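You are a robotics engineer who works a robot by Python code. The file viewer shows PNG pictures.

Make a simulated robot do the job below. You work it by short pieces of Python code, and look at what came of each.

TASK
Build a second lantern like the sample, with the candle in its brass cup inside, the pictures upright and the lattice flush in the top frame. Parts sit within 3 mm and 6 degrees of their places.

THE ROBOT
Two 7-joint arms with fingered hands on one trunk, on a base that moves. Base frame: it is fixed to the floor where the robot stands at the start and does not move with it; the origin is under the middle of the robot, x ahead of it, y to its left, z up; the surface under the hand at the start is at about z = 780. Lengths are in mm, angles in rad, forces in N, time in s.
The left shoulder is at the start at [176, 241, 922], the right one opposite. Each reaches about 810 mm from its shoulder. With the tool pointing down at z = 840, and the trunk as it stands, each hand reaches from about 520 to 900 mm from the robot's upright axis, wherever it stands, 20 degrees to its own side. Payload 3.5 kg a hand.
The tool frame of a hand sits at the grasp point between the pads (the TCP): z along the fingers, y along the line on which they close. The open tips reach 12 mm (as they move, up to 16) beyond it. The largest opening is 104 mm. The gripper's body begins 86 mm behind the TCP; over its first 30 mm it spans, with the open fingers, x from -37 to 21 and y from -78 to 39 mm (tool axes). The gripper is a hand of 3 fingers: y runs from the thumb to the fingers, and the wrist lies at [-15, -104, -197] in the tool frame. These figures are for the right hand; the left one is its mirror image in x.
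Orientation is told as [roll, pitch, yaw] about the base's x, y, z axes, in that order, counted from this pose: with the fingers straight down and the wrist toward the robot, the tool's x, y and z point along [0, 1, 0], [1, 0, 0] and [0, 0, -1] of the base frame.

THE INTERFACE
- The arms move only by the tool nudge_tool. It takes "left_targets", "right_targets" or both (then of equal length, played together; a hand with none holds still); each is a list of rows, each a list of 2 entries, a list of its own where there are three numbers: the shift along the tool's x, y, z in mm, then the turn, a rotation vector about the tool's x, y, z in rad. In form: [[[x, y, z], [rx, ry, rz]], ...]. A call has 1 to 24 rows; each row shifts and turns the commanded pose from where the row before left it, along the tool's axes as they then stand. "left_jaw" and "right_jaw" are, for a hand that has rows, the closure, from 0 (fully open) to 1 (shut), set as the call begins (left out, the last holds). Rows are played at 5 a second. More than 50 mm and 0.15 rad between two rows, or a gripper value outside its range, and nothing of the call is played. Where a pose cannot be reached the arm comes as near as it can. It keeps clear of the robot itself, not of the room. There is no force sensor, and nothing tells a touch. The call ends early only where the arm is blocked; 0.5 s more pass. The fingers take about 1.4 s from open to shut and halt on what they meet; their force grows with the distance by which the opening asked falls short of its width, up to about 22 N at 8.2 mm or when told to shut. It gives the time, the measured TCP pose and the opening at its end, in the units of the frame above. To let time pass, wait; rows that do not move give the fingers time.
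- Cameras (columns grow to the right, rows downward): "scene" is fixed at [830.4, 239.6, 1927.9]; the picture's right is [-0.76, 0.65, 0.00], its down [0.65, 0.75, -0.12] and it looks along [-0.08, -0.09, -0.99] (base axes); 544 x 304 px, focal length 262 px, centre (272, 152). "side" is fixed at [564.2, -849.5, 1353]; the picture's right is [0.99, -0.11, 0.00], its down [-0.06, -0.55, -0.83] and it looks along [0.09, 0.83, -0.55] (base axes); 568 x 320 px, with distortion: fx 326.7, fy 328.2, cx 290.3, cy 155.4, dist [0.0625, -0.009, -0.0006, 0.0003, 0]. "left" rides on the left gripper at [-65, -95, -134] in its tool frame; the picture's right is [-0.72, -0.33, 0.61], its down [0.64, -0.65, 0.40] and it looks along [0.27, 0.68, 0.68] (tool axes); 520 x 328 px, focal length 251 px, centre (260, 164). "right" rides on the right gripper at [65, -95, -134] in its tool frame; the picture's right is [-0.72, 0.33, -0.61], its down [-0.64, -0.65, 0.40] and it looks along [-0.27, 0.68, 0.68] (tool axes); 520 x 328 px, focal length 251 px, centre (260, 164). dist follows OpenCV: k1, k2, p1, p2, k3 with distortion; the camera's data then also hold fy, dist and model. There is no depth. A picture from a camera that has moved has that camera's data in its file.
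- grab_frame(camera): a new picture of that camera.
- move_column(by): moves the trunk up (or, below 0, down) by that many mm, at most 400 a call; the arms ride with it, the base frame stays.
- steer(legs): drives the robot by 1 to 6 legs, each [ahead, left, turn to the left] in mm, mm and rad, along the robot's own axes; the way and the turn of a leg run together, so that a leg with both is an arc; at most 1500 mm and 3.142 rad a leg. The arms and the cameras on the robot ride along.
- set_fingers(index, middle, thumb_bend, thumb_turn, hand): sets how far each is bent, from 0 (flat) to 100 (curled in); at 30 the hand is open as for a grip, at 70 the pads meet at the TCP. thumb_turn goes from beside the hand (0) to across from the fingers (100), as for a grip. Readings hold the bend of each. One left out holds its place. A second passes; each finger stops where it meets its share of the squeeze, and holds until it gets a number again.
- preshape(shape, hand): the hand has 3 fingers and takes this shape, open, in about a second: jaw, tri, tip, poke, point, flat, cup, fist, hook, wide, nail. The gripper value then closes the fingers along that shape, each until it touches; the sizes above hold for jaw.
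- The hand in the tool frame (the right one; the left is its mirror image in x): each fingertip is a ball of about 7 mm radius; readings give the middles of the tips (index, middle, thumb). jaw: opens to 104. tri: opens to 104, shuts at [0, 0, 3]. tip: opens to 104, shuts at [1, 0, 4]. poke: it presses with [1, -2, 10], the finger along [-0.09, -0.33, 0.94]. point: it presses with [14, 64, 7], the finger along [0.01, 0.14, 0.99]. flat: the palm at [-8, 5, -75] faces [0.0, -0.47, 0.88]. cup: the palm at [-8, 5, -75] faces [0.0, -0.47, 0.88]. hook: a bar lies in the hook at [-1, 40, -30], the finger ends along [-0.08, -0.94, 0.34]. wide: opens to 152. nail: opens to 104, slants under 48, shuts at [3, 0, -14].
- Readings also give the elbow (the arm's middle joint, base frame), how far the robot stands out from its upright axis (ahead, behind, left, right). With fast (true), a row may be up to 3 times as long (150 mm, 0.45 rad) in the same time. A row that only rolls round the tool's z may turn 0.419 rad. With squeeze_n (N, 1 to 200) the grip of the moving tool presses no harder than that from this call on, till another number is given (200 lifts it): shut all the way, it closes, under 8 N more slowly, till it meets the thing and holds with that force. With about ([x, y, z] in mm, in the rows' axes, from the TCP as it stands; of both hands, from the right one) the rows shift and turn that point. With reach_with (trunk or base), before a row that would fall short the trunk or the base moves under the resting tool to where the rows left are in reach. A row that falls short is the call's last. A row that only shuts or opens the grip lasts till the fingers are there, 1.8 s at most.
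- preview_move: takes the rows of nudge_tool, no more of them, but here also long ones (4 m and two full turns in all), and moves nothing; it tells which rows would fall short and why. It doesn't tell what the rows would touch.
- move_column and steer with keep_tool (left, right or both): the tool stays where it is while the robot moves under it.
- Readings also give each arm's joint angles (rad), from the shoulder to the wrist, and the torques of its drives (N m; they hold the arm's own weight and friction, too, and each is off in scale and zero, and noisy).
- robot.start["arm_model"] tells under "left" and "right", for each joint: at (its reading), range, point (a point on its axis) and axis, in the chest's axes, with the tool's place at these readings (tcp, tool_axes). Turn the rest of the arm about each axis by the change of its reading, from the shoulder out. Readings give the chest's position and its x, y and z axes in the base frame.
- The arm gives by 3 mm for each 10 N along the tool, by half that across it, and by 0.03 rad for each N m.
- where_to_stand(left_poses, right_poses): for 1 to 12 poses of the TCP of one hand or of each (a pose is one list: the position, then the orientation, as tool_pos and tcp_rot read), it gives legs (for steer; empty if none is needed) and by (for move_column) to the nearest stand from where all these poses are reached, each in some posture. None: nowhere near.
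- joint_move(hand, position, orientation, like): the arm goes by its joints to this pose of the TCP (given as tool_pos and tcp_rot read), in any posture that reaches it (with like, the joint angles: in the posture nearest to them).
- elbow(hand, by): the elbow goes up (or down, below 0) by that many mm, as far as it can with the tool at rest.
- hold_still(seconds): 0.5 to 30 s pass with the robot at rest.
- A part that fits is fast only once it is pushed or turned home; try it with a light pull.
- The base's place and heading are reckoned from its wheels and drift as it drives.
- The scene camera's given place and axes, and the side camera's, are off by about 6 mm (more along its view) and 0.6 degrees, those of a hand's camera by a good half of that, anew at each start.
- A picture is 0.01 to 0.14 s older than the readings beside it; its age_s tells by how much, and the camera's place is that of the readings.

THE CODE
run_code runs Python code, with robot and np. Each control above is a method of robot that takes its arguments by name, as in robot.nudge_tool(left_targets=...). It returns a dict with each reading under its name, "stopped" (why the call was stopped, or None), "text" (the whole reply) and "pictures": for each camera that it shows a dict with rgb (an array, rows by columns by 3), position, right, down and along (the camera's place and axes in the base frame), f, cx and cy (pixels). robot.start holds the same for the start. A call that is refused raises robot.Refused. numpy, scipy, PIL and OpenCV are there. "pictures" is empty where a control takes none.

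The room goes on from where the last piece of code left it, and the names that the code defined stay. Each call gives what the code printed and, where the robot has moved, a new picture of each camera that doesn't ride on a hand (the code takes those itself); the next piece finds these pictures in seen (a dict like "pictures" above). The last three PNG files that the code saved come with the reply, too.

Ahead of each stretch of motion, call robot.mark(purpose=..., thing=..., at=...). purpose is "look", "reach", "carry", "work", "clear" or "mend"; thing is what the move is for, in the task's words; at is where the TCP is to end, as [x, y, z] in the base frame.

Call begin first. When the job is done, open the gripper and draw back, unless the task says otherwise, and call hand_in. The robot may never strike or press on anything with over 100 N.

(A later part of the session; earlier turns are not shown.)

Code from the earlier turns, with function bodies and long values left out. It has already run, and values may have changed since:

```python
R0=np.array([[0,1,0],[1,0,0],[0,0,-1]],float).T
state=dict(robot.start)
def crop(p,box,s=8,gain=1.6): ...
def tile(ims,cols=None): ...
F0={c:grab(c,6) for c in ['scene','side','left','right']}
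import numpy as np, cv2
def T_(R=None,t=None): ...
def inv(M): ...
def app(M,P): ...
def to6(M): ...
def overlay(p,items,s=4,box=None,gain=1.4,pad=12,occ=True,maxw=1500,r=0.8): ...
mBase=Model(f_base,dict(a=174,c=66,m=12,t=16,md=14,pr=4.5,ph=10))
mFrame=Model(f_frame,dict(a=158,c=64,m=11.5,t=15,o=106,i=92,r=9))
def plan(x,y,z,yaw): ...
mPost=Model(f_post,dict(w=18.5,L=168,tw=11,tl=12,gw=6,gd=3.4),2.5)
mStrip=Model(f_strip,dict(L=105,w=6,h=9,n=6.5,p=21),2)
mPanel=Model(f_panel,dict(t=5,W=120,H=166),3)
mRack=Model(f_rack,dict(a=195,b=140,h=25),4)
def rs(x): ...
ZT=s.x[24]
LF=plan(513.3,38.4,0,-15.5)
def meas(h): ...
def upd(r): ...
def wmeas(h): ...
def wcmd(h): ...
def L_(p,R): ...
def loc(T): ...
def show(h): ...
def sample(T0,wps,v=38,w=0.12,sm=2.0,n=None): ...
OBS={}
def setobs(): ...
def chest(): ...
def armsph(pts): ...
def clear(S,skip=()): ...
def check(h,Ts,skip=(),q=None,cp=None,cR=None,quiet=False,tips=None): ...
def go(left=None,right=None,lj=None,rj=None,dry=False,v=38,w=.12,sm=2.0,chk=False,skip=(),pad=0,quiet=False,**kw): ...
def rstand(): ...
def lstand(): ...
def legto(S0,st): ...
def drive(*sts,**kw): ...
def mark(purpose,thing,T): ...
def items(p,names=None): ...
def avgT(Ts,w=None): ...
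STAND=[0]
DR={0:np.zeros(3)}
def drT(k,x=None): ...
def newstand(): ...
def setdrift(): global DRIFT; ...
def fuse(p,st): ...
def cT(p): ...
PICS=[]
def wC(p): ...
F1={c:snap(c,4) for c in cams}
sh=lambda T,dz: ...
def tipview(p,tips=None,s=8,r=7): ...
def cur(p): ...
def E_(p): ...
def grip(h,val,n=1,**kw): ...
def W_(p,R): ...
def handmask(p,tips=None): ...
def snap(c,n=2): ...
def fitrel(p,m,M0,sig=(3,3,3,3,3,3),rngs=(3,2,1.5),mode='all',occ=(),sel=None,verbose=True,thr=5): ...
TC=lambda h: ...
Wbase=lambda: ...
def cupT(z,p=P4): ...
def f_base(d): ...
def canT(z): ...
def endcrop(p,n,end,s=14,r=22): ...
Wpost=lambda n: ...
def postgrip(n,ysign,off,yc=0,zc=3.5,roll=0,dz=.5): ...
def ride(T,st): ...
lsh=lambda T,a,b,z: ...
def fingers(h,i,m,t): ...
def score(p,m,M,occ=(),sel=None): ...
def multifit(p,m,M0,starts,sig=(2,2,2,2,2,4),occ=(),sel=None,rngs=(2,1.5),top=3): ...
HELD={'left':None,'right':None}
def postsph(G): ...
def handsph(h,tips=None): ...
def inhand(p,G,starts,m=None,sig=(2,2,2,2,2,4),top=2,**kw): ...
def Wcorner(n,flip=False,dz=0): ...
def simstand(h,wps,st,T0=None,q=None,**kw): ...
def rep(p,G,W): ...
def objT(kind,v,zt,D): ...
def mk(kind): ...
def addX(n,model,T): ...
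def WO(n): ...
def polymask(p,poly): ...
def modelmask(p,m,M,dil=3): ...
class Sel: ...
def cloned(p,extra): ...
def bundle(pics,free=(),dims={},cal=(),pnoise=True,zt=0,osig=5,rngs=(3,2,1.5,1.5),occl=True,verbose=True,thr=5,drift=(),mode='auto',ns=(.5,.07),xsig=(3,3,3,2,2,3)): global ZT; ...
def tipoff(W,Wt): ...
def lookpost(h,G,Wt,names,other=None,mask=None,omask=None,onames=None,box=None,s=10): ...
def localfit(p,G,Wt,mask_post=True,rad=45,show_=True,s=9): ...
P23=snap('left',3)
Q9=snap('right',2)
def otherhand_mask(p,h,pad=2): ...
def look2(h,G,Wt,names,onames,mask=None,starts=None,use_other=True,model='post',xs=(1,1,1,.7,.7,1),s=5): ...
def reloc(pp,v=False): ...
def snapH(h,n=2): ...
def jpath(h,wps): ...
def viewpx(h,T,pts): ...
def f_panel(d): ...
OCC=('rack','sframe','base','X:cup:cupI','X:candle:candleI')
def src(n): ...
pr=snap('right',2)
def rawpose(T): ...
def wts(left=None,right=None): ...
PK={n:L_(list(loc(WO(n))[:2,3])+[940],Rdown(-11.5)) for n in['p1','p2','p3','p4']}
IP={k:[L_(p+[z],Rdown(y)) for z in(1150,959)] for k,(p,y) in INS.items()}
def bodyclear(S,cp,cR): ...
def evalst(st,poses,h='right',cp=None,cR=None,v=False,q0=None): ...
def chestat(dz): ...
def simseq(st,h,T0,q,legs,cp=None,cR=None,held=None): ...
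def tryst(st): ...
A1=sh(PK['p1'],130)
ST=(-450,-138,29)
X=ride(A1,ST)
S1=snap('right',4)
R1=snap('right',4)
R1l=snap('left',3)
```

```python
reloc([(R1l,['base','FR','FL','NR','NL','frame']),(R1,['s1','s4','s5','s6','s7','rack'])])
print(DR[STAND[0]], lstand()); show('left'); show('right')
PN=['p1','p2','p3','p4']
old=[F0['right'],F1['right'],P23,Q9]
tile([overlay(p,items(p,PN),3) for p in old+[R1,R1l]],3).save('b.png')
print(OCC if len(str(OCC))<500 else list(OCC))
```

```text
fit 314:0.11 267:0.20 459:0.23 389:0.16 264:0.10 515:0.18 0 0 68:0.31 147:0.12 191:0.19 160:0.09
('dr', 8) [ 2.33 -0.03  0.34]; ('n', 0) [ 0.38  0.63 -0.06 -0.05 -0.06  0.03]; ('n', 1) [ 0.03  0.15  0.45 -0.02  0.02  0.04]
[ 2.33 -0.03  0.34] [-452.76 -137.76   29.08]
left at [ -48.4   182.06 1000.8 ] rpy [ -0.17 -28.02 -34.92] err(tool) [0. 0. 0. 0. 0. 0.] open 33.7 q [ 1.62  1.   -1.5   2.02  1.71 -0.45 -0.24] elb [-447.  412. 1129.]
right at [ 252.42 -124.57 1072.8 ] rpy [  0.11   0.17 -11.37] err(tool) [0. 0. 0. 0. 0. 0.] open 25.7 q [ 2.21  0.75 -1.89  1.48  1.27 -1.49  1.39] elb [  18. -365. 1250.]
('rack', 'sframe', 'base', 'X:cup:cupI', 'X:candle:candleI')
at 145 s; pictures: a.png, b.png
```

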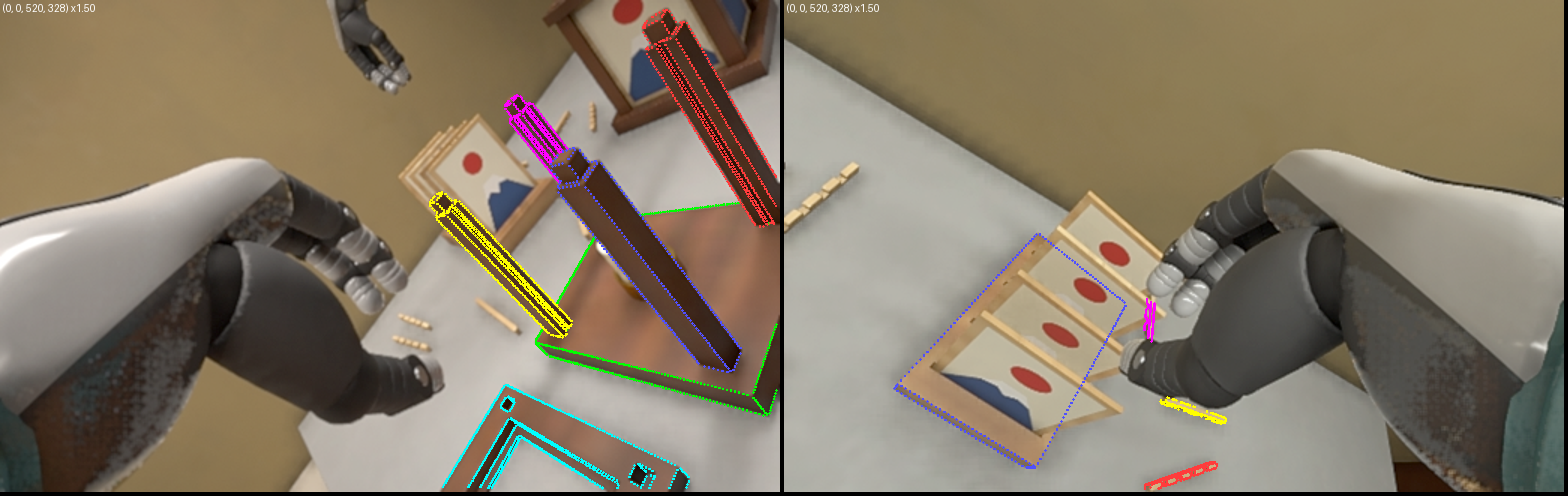

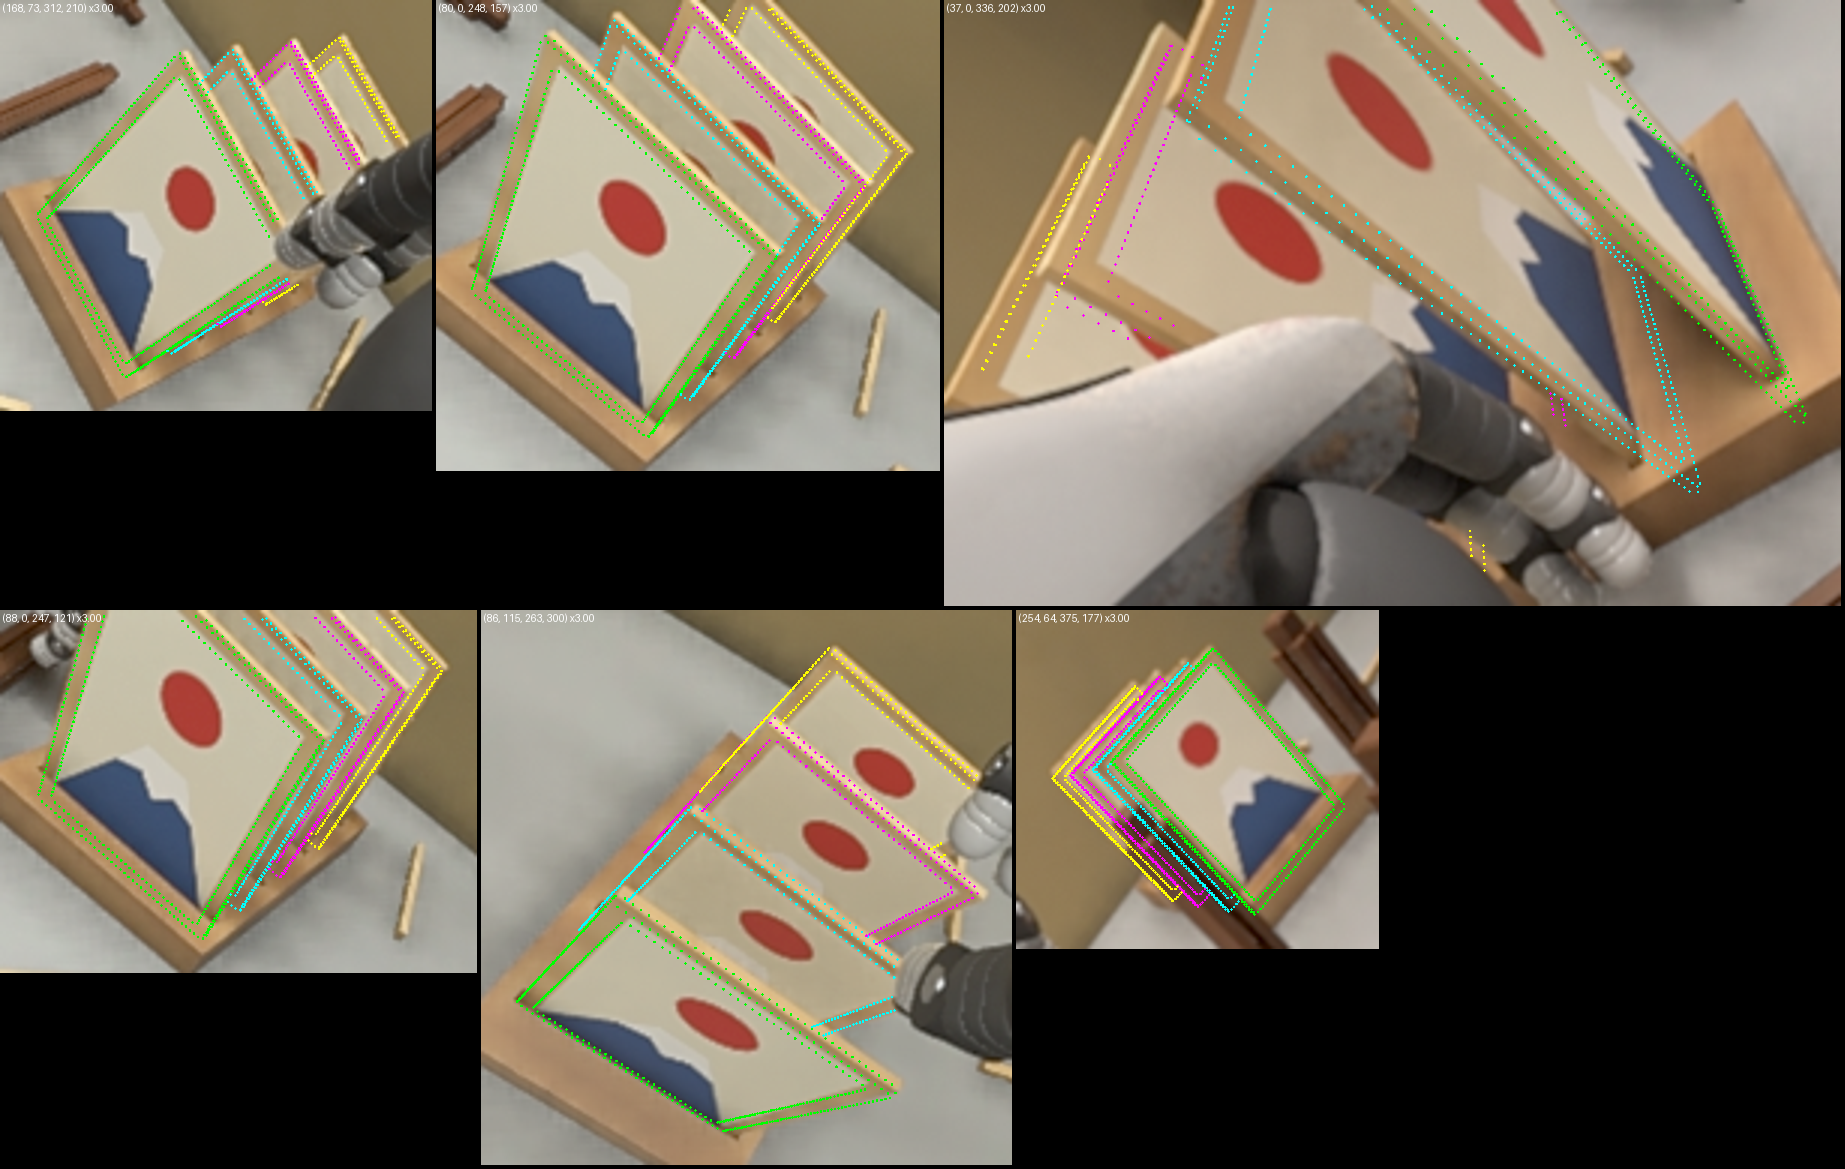

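```python
for n in PN:
    T=WO(n).copy(); T[2,3]=789; addX(n,'panel',T)
PP=[(p,PN) for p in [F0['right'],F1['right'],P23,Q9,R1,R1l]]
def refit_panels(pp,names,rngs,dims={},xsig=(3,3,3,1,3,2),v=2,mode='auto'):
    bundle(pp,free=names,dims=dims,rngs=rngs,xsig=xsig,verbose=v,mode=mode)
    for n in names: addX(n,'panel',WO(n)); print(n,to6(loc(WO(n))),'top',app(loc(WO(n)),[0,0,mPanel.dims['H']]))
refit_panels(PP,PN,(4,3,2),mode='sil',v=False)
refit_panels(PP,PN,(2,1.5,1.5))
tile([overlay(p,items(p,PN),3) for p in old+[R1,R1l]],3).save('b.png')
```

```text
p1 [ 247.35 -123.57  787.25    0.11    2.5   -11.96] top [ 254.59 -124.64  955.09]
p2 [ 296.92 -133.48  787.16   -0.23   -2.02  -11.91] top [ 291.1  -132.21  955.06]
p3 [ 344.61 -142.88  787.51   -0.16   -1.69  -12.26] top [ 339.75 -141.88  955.44]
p4 [ 392.15 -152.42  784.84    0.42    0.42  -10.68] top [ 393.25 -153.75  952.83]
p1 [ 3.85  0.81 -2.06 -0.01 -0.57  0.18]±[0.33 0.34 0.28]; p2 [ 3.15  0.9  -2.35  0.09 -0.16  0.25]±[0.39 0.36 0.29]; p3 [ 4.3   0.3  -2.75 -0.09 -0.29  0.56]±[0.85 0.39 0.31]; p4 [ 7.71  0.55 -0.86 -0.28 -2.38 -0.33]±[1.41 0.43 0.34]; ('n', 0) [-0.13  0.3  -0.64 -0.01 -0.04 -0.03]; ('n', 1) [ 1.08  0.68 -1.   -0.01  0.01 -0.04]; ('n', 2) [ 0.04  1.21  1.93 -0.16 -0.02  0.02]; ('n', 3) [ 0.34  0.58 -0.34  0.   -0.03 -0.06]; ('n', 4) [ 0.26 -1.21 -0.79 -0.01  0.06  0.14]; ('n', 5) [-0.15  1.25 -0.28 -0.21  0.03  0.02]
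p1 [ 251.19 -123.57  785.02    0.04    1.93  -11.78] top [ 256.8  -124.27  952.93]
p2 [ 300.27 -133.27  784.93   -0.16   -2.2   -11.65] top [ 293.93 -132.14  952.8 ]
p3 [ 348.96 -143.52  784.89   -0.29   -1.97  -11.7 ] top [ 343.31 -142.08  952.79]
p4 [ 399.82 -153.3   783.92   -0.09   -1.93  -11.02] top [ 394.21 -152.5   951.83]
at 145 s; pictures: b.png
```

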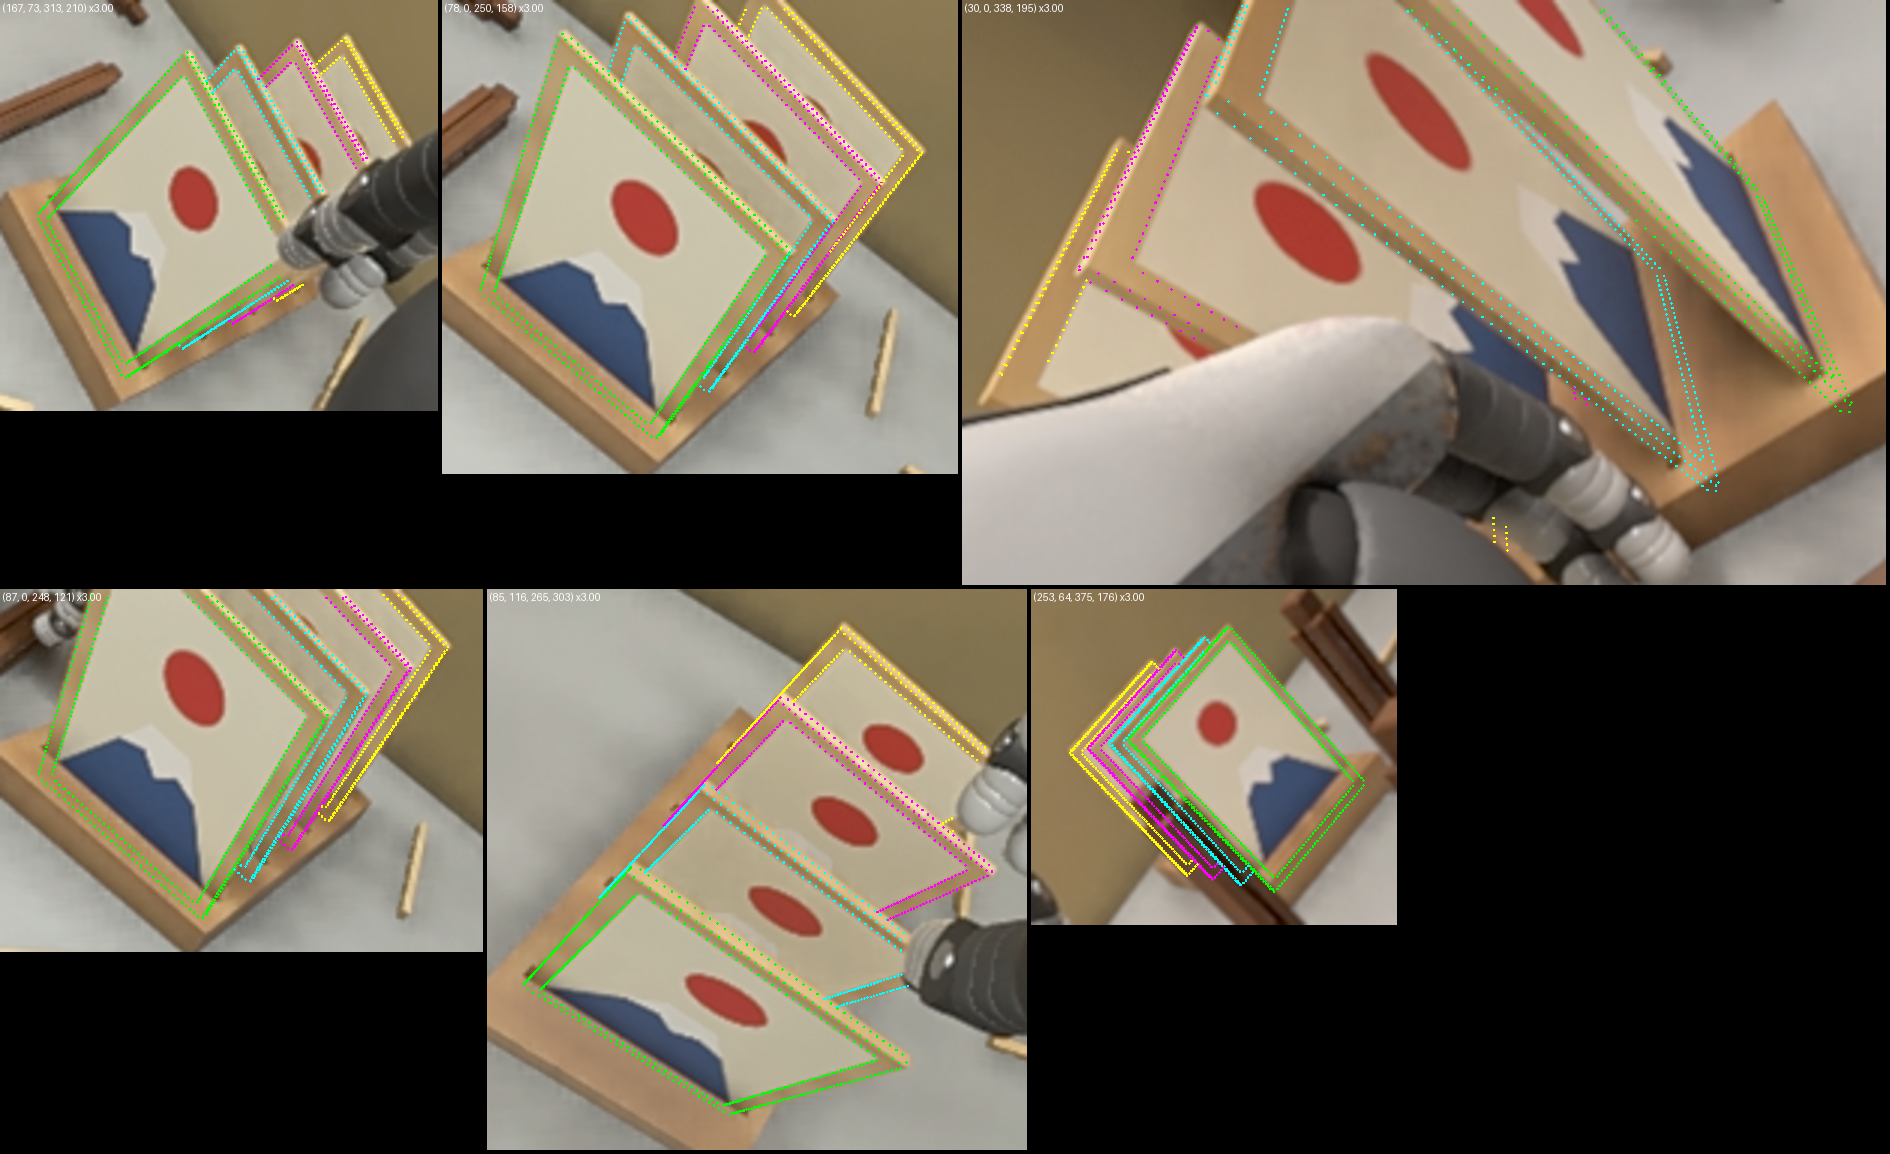

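```python
T=WO('p4').copy(); T[2,3]=785; addX('p4','panel',T)
for k in range(2):
    try: refit_panels(PP,PN,(2,1.5,1.5),dims={'panel':['t','W','b']})
    except Exception as e: print('err',repr(e)); break
    print(mPanel.dims)
print(mPost.dims, mBase.dims, mFrame.dims, mStrip.dims, mRack.dims)
tile([overlay(P23,items(P23,PN),7,box=(60,0,200,110)),overlay(R1,items(R1,PN),7,box=(110,150,250,290))]).save('b.png')
```

```text
p1 [-1.59 -0.13  2.19  0.1   0.2   0.16]±[0.4  0.32 0.32]; p2 [-1.17 -0.59  2.5  -0.16 -0.08  0.05]±[0.44 0.35 0.34]; p3 [-0.87 -0.2   2.44  0.01 -0.33  0.07]±[0.79 0.37 0.36]; p4 [ 1.6  -0.52  2.52 -0.11 -1.82 -0.41]±[1.27 0.4  0.38]; ('panel', 't') [4.04]; ('panel', 'W') [116.46]; ('panel', 'b') [8.02]; ('n', 0) [-0.35  0.03 -0.12  0.   -0.03  0.02]; ('n', 1) [ 0.44  0.2  -0.47 -0.01  0.01  0.01]; ('n', 2) [-0.09 -0.24  0.3  -0.01 -0.03 -0.04]; ('n', 3) [-0.39 -0.29  0.24  0.04 -0.01 -0.05]; ('n', 4) [ 0.41 -0.22 -0.07 -0.02 -0.01  0.04]; ('n', 5) [ 0.21  0.68  0.29 -0.12  0.02  0.03]
p1 [ 249.67 -123.37  787.26    0.16    2.12  -11.62] top [ 255.8  -124.48  955.14]
p2 [ 298.91 -133.6   787.38   -0.33   -2.26  -11.61] top [ 292.42 -131.96  955.24]
p3 [ 347.98 -143.52  787.3    -0.31   -2.3   -11.63] top [ 341.39 -141.93  955.16]
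p4 [ 401.21 -154.1   787.57   -0.37   -3.73  -11.43] top [ 390.45 -151.94  955.21]
{'t': np.float64(4.0390751816849715), 'W': np.float64(116.461810420324), 'H': 168, 'b': np.float64(8.024307510780588), 'e': 0.05}
p1 [-0.07 -0.01  0.13  0.   -0.   -0.  ]±[0.4  0.32 0.32]; p2 [-0.06 -0.03  0.13 -0.01 -0.01 -0.  ]±[0.44 0.35 0.34]; p3 [-0.06 -0.03  0.14 -0.01 -0.01 -0.  ]±[0.79 0.37 0.36]; p4 [ 0.57  0.03  0.16  0.01 -0.25  0.01]±[1.25 0.4  0.39]; ('panel', 't') [4.04]; ('panel', 'W') [116.44]; ('panel', 'b') [8.03]; ('n', 0) [-0.33  0.01 -0.13  0.01 -0.02  0.02]; ('n', 1) [ 0.44  0.17 -0.5  -0.01  0.02  0.01]; ('n', 2) [-0.1  -0.33  0.25 -0.01 -0.03 -0.03]; ('n', 3) [-0.4  -0.33  0.2   0.04 -0.01 -0.05]; ('n', 4) [ 0.44 -0.21 -0.1  -0.03 -0.01  0.04]; ('n', 5) [ 0.2   0.63  0.28 -0.12  0.02  0.02]
p1 [ 249.61 -123.37  787.39    0.16    2.12  -11.62] top [ 255.73 -124.48  955.27]
p2 [ 298.85 -133.62  787.5    -0.34   -2.27  -11.61] top [ 292.34 -131.95  955.37]
p3 [ 347.91 -143.53  787.43   -0.32   -2.31  -11.63] top [ 341.29 -141.92  955.3 ]
p4 [ 401.77 -154.18  787.77   -0.38   -3.98  -11.42] top [ 390.29 -151.92  955.36]
{'t': np.float64(4.0362278157822), 'W': np.float64(116.44016287643812), 'H': 168, 'b': np.float64(8.030255133847474), 'e': 0.05}
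{'w': np.float64(17.524897380435462), 'L': np.float64(169.33444503867162), 'tw': np.float64(11.531292058135973), 'tl': np.float64(13.12720125285873), 'gw': np.float64(4.654017195780885), 'gd': np.float64(3.185459087339434)} {'a': np.float64(169.62761618616827), 'c': np.float64(64.00169050692548), 'm': np.float64(12.296701853483743), 't': np.float64(22.97766546285157), 'md': 15, 'pr': np.float64(3.9774724531869383), 'ph': np.float64(9.89188921940763)} {'a': np.float64(159.6783929668712), 'c': np.float64(63.864763052767245), 'm': np.float64(12.79824604338521), 't': np.float64(14.94641065984938), 'o': np.float64(107.52104175561357), 'i': np.float64(92.057189337092), 'r': np.float64(11.541287470364743)} {'L': np.float64(106.0066017269633), 'w': np.float64(6.141254686873698), 'h': np.float64(11.261754571027353), 'n': np.float64(7.084189992146877), 'p': np.float64(21.962964161174636)} {'a': np.float64(199.2346496150372), 'b': np.float64(139.70264202483213), 'h': np.float64(28.897859348173522)}
at 145 s; pictures: b.png
```

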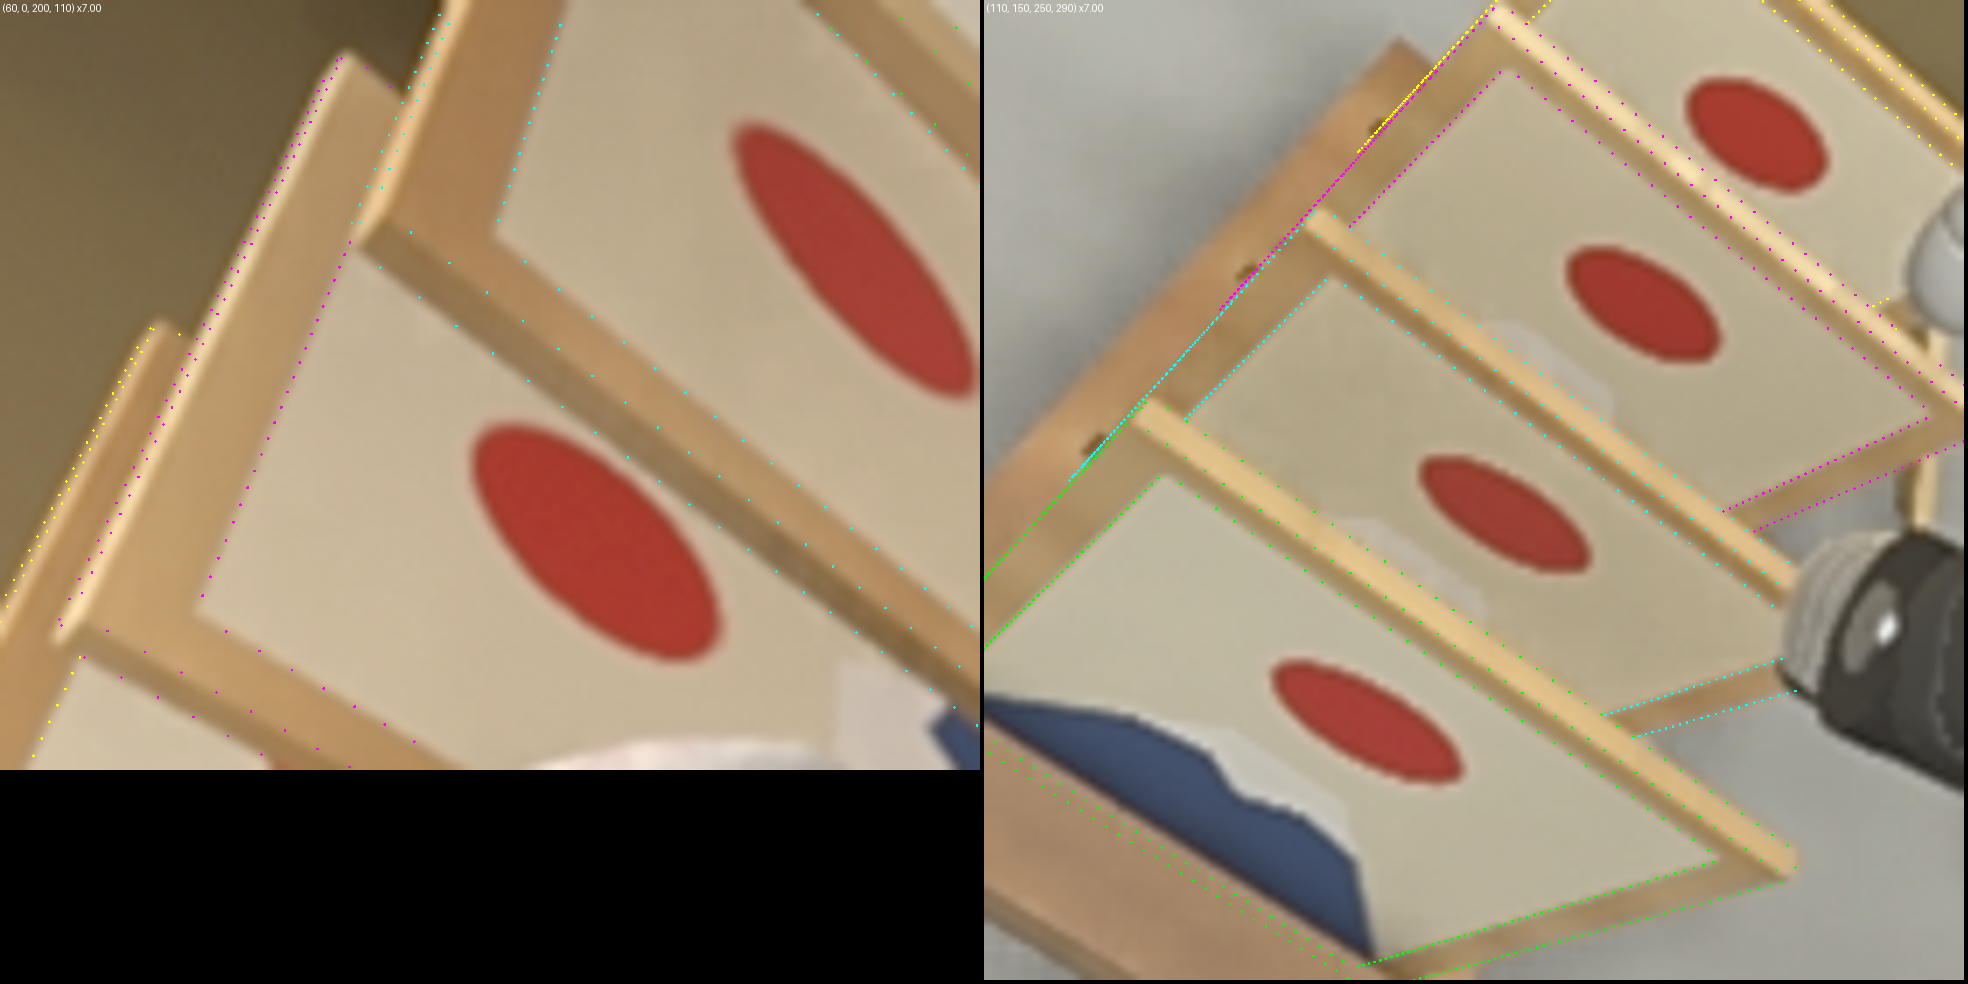

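```python
tile([crop(pr,(325,0,405,70),9,2.2),crop(pr,(160,110,230,180),9,2.2),crop(pr,(220,75,280,135),10.5,2.2)]).save('a.png')
print(len(PICS))
# nearest views of post ends among the stored pictures
for i,p in enumerate(PICS):
    if p['cam']=='right':
        c=loc(wC(p))[:3,3]; print(i,p['stand'],c.round(0),end=' | ')
```

```text
79
1 1 [ -20. -177. 1182.] | 14 1 [ -20. -177. 1182.] | 15 1 [ 137. -115.  958.] | 17 1 [ 139. -115.  919.] | 18 1 [ 139. -107.  912.] | 19 1 [ -48. -118. 1179.] | 21 2 [ -59. -153. 1179.] | 24 3 [-232.  -88. 1179.] | 26 3 [-232.  -88. 1179.] | 28 3 [-233.  -88. 1179.] | 30 3 [-232.  -88. 1179.] | 36 4 [ -90. -202. 1179.] | 39 5 [-208.  -79. 1179.] | 41 5 [-208.  -79. 1178.] | 43 5 [-208.  -79. 1178.] | 47 5 [-208.  -79. 1178.] | 49 5 [-208.  -79. 1178.] | 51 5 [-208.  -79. 1178.] | 54 6 [-129.  -61. 1178.] | 57 7 [-299. -105. 1179.] | 59 7 [-299. -105. 1179.] | 61 7 [-299. -105. 1179.] | 63 7 [-299. -105. 1179.] | 64 7 [-299. -106. 1179.] | 65 7 [-214.  -46. 1004.] | 67 7 [-205.  -39.  988.] | 69 7 [-205.  -38.  980.] | 73 7 [-205.  -38.  969.] | 75 7 [-151. -307. 1206.] | 77 8 [ 174.  -46. 1206.] |
at 145 s; pictures: a.png
```

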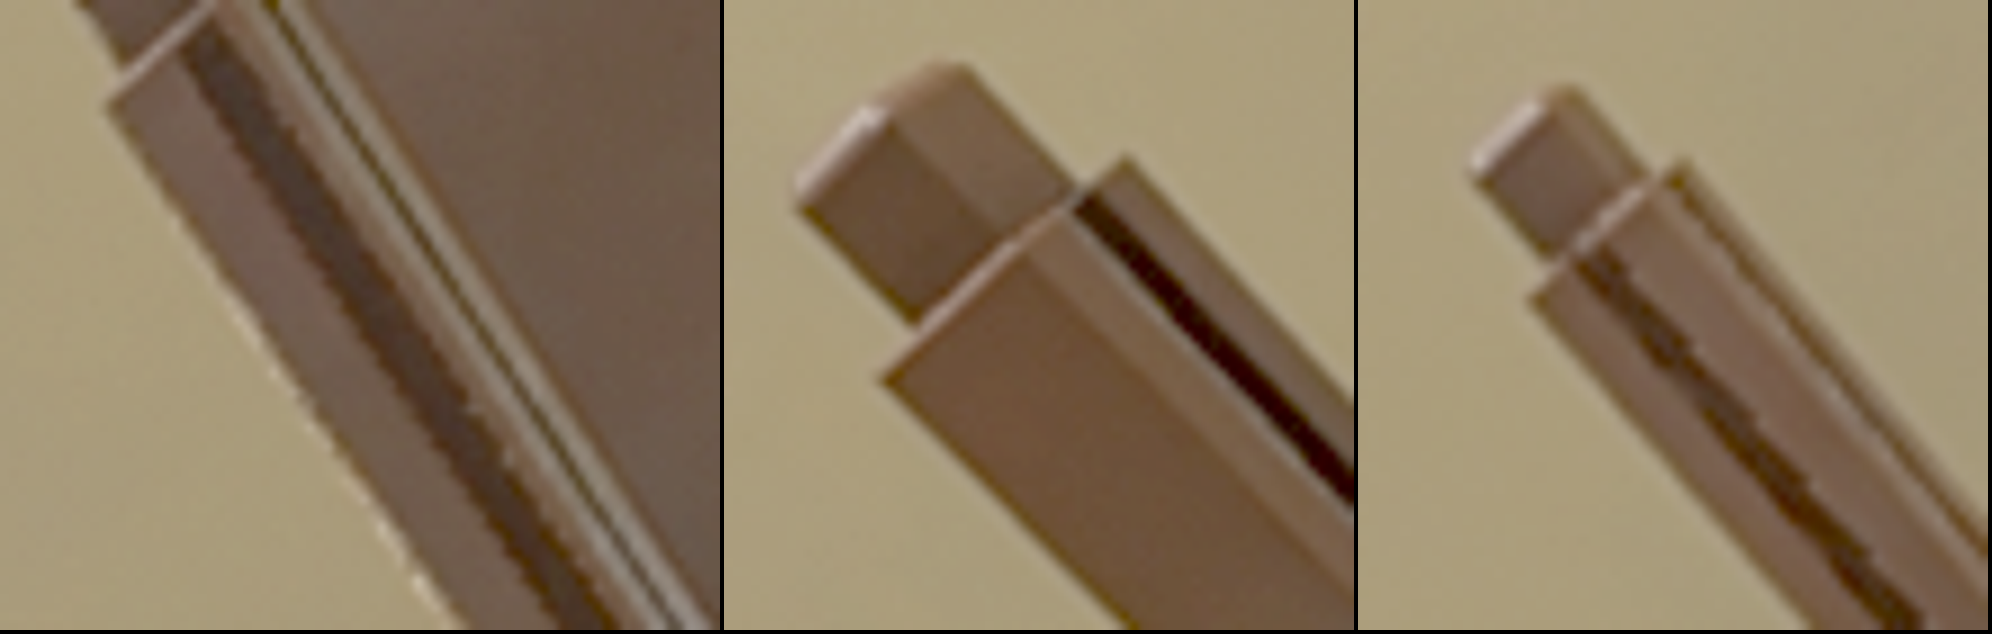

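```python
def graspP(n,depth=12): return WO(n)@T_(R0,[0,0,mPanel.dims['H']-depth])
for n in PN: OBS[n]=(WO(n)@T_(np.eye(3),[0,0,84]),[2,58,84])
Tg=graspP('p1'); Ta=Tg@T_(np.eye(3),[0,0,-35])
go(right=[Ta,(Tg,14)],dry=True)
mark('reach','picture panel',Tg)
go(right=[Ta,(Tg,14)],rj=0.85)
P1a=snap('right',3); print(state['right_fingertips'])
M=fitrel(P1a,mPanel,inv(wC(P1a))@WO('p1'),sig=(2,2,2,.5,1,1),rngs=(4,2,1.5))
G=TC('right')@M; print('tool in panel',to6(inv(G)@T_(R0.T,[0,0,0])))
overlay(P1a,[(mPanel,M)]+items(P1a,['p2']),3,box=(0,60,400,328)).save('a.png')
```

```text
right 7 rows ikerr 0 margin (np.float64(0.52), 6, 0) q [ 1.96  0.78 -1.92  1.53  1.12 -1.33  1.55] elb [  34. -366. 1190.] {('p1', 'hand'): (9, 4, 16), ('p2', 'hand'): (-4, 6, 11)}
arm-arm 264.0
every row is in reach
right at [ 255.48 -124.02  942.8 ] rpy [  0.     2.12 -11.37] err(tool) [ 0.42  0.12  0.48 -0.    0.04 -0.25] open 15.4 q [ 2.02  0.78 -1.98  1.53  1.15 -1.3   1.55] elb [  35. -366. 1193.]
[[5.4, 14.3, 3.9], [-11.1, 14.9, 4.4], [-0.2, -16.2, 3.4]]
fit 456:0.27
d [ 2.65 -0.41  2.08 -0.27 -1.54 -0.02] sd [0.14 0.14 0.4  0.06 0.06 0.12]
tool in panel [  1.9    0.48 153.27   0.32   1.5    0.29]
at 147 s; pictures: scene, side, a.png
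```

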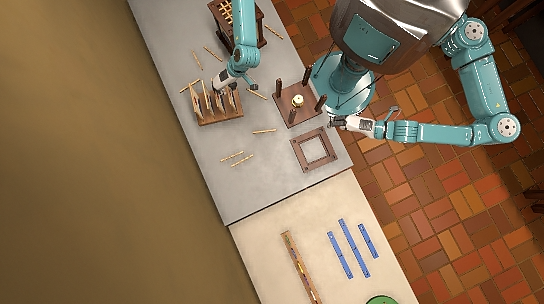

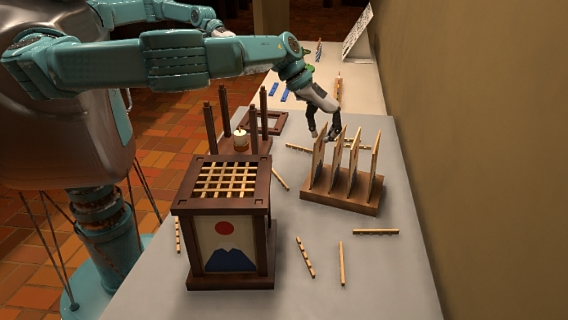

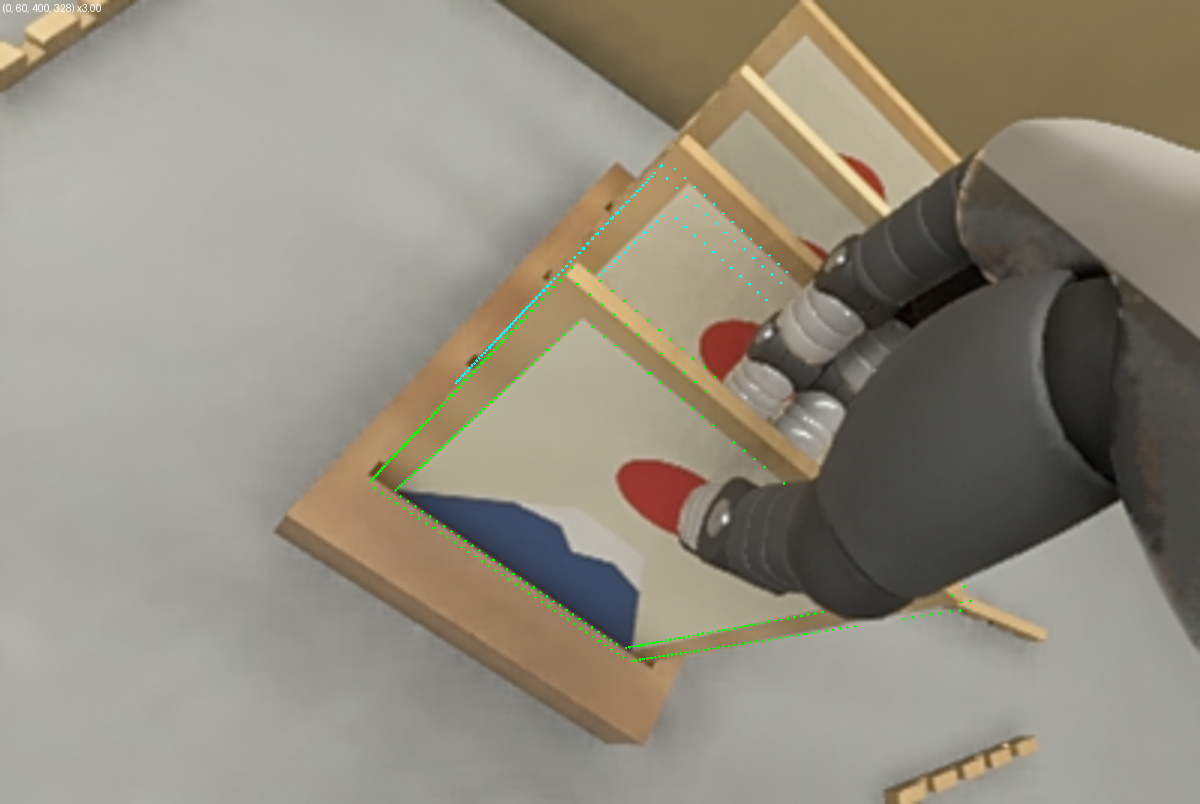

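```python
grip('right',1.0,squeeze_n=15)
P1b=snap('right',2)
mark('carry','picture panel',IP['far'][1])
Tl=Tg@T_(np.eye(3),[0,0,-32]); 
go(right=[(Tl,14),(sh(Tl,50),30)])
P1c=snap('right',4); print(state['right_fingertips'])
G0=T_(R0.T,[0,0,0])@T_(np.eye(3),[0,0,-156]); print(G0)
tile([overlay(p,[(mPanel,inv(TC('right'))@G0)],3,box=(80,100,340,328)) for p in(P1b,P1c)]).save('a.png')
```

```text
right at [ 255.61 -124.09  943.  ] rpy [  0.     2.12 -11.37] err(tool) [ 0.37  0.25  0.27 -0.    0.04 -0.25] open 0.0 q [ 2.02  0.78 -1.98  1.53  1.15 -1.3   1.55] elb [  35. -366. 1193.]
tips [  5.9   4.4   4.1 -11.    6.4   3.3   0.   -7.9   3. ] bend [70.0, 70.0, 69.0, 100.0]
right at [ 258.56 -123.87 1024.9 ] rpy [  0.     2.12 -11.37] err(tool) [ 1.15  1.92  0.29 -0.    0.04 -0.25] open 0.0 q [ 2.15  0.76 -1.92  1.48  1.25 -1.42  1.42] elb [  27. -365. 1228.]
[[5.9, 4.4, 4.1], [-11.0, 6.4, 3.3], [0.0, -7.9, 3.0]]
[[  0.   1.   0.   0.]
 [  1.   0.   0.   0.]
 [  0.   0.  -1. 156.]
 [  0.   0.   0.   1.]]
at 150 s; pictures: scene, side, a.png
```

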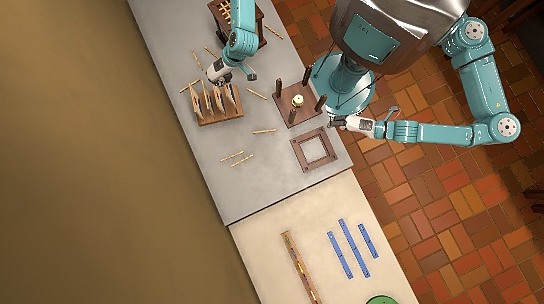

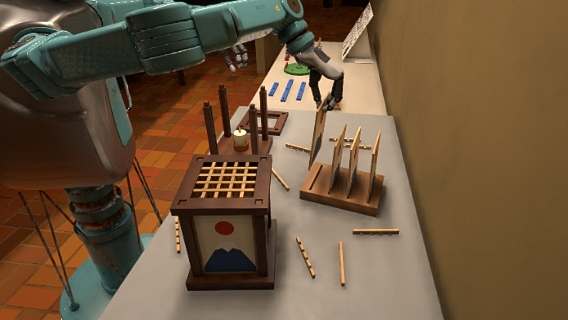

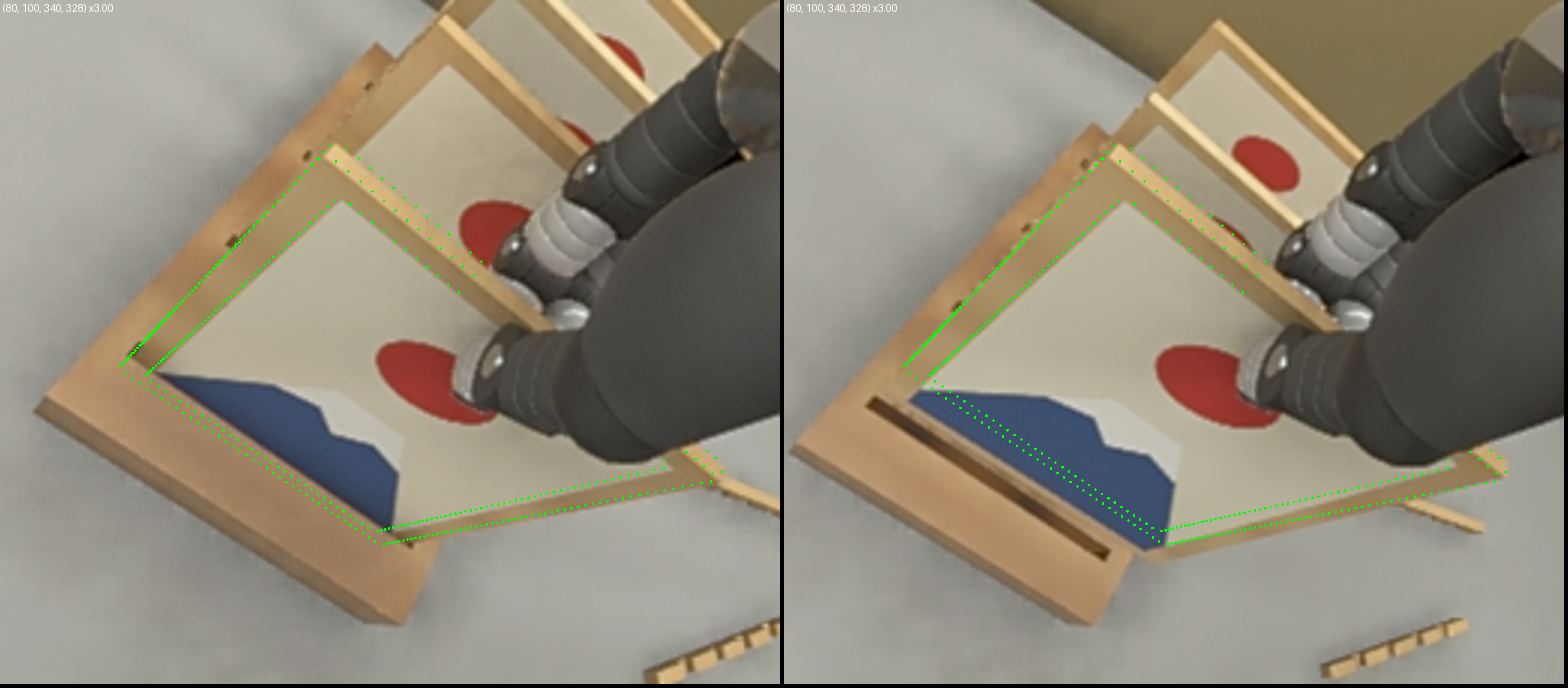

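```python
st=[[0,y,0,rx,ry,rz] for y in(-1,) for rx in(2.5,3.5,4.5) for ry in(-1,0,1) for rz in(-1,1)]
G=inhand(P1c,G0,st,m=mPanel,sig=(2,2,3,2,2,2),top=4)
overlay(P1c,[(mPanel,inv(TC('right'))@G)],6,box=(100,135,340,300)).save('a.png')
```

```text
323.7 [-0.62 -0.85 -0.31  3.26  0.53 -1.3 ]
323.7 [-0.62 -0.85 -0.31  3.25  0.53 -1.3 ]
323.5 [-0.64 -0.82 -0.26  3.26  0.54 -1.28]
323.5 [-0.63 -0.86 -0.33  3.26  0.54 -1.31]
at 150 s; pictures: a.png
```

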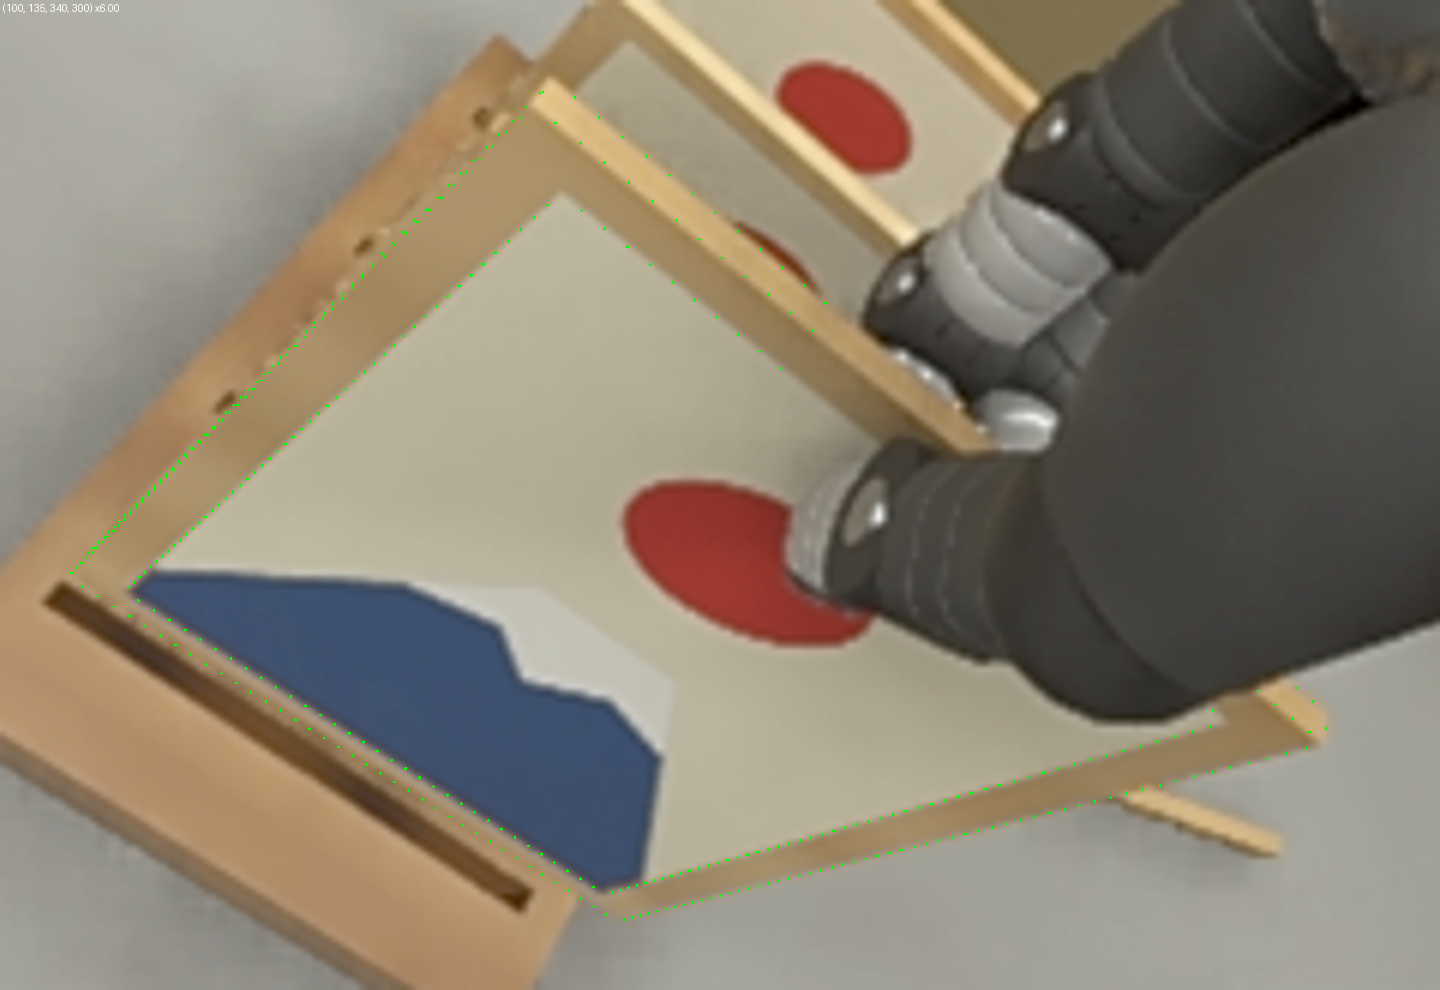

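```python
ZB=ZT+mBase.dims['t']; print(ZB)
SLOT={'far':(64,0,0),'near':(-64,0,0),'left':(0,64,90),'right':(0,-64,90)}
def Wslot(k,zb): a,b,y=SLOT[k]; return LF@plan(a,b,zb,y)
def panelsph(G): return np.c_[app(G,[[0,y,z] for y in(-52,-26,0,26,52) for z in(6,50,100,160)]),np.full(20,6)]
OBS.pop('p1',None); HELD['right']=panelsph(G)
Th=Wslot('far',995)@inv(G); Tv=lsh(Th,75,-45,8)
go(right=[Tv,lsh(Th,0,0,5),(Th,10)],dry=True)
go(right=[Tv,lsh(Th,0,0,5),(Th,10)])
H1=snap('right',4); H1l=snap('left',4)
addX('h','panel',cur(H1)@G)
tile([overlay(H1,items(H1,['h','FR','FL','base']),4,box=(60,130,340,328)),overlay(H1l,items(H1l,['h','FR','FL']),4,box=(230,0,420,198))]).save('a.png')
```

```text
803.8514994565817
right 10 rows ikerr 0 margin (np.float64(0.3), 6, 7) q [ 2.48  0.42 -1.81  1.76  1.55 -1.69  1.74] elb [ -23. -289. 1332.] {('FR', 'hand'): (9, 9, 21), ('FL', 'hand'): (9, 9, 37)}
arm-arm 132.0
every row is in reach
right at [  66.47    0.31 1149.9 ] rpy [-0.46 -3.27 -1.35] err(tool) [-0.24  1.55  0.93 -0.    0.03  0.06] open 0.0 q [ 2.4   0.44 -1.71  1.76  1.48 -1.77  1.73] elb [ -14. -288. 1316.]
at 152 s; pictures: scene, side, a.png
```

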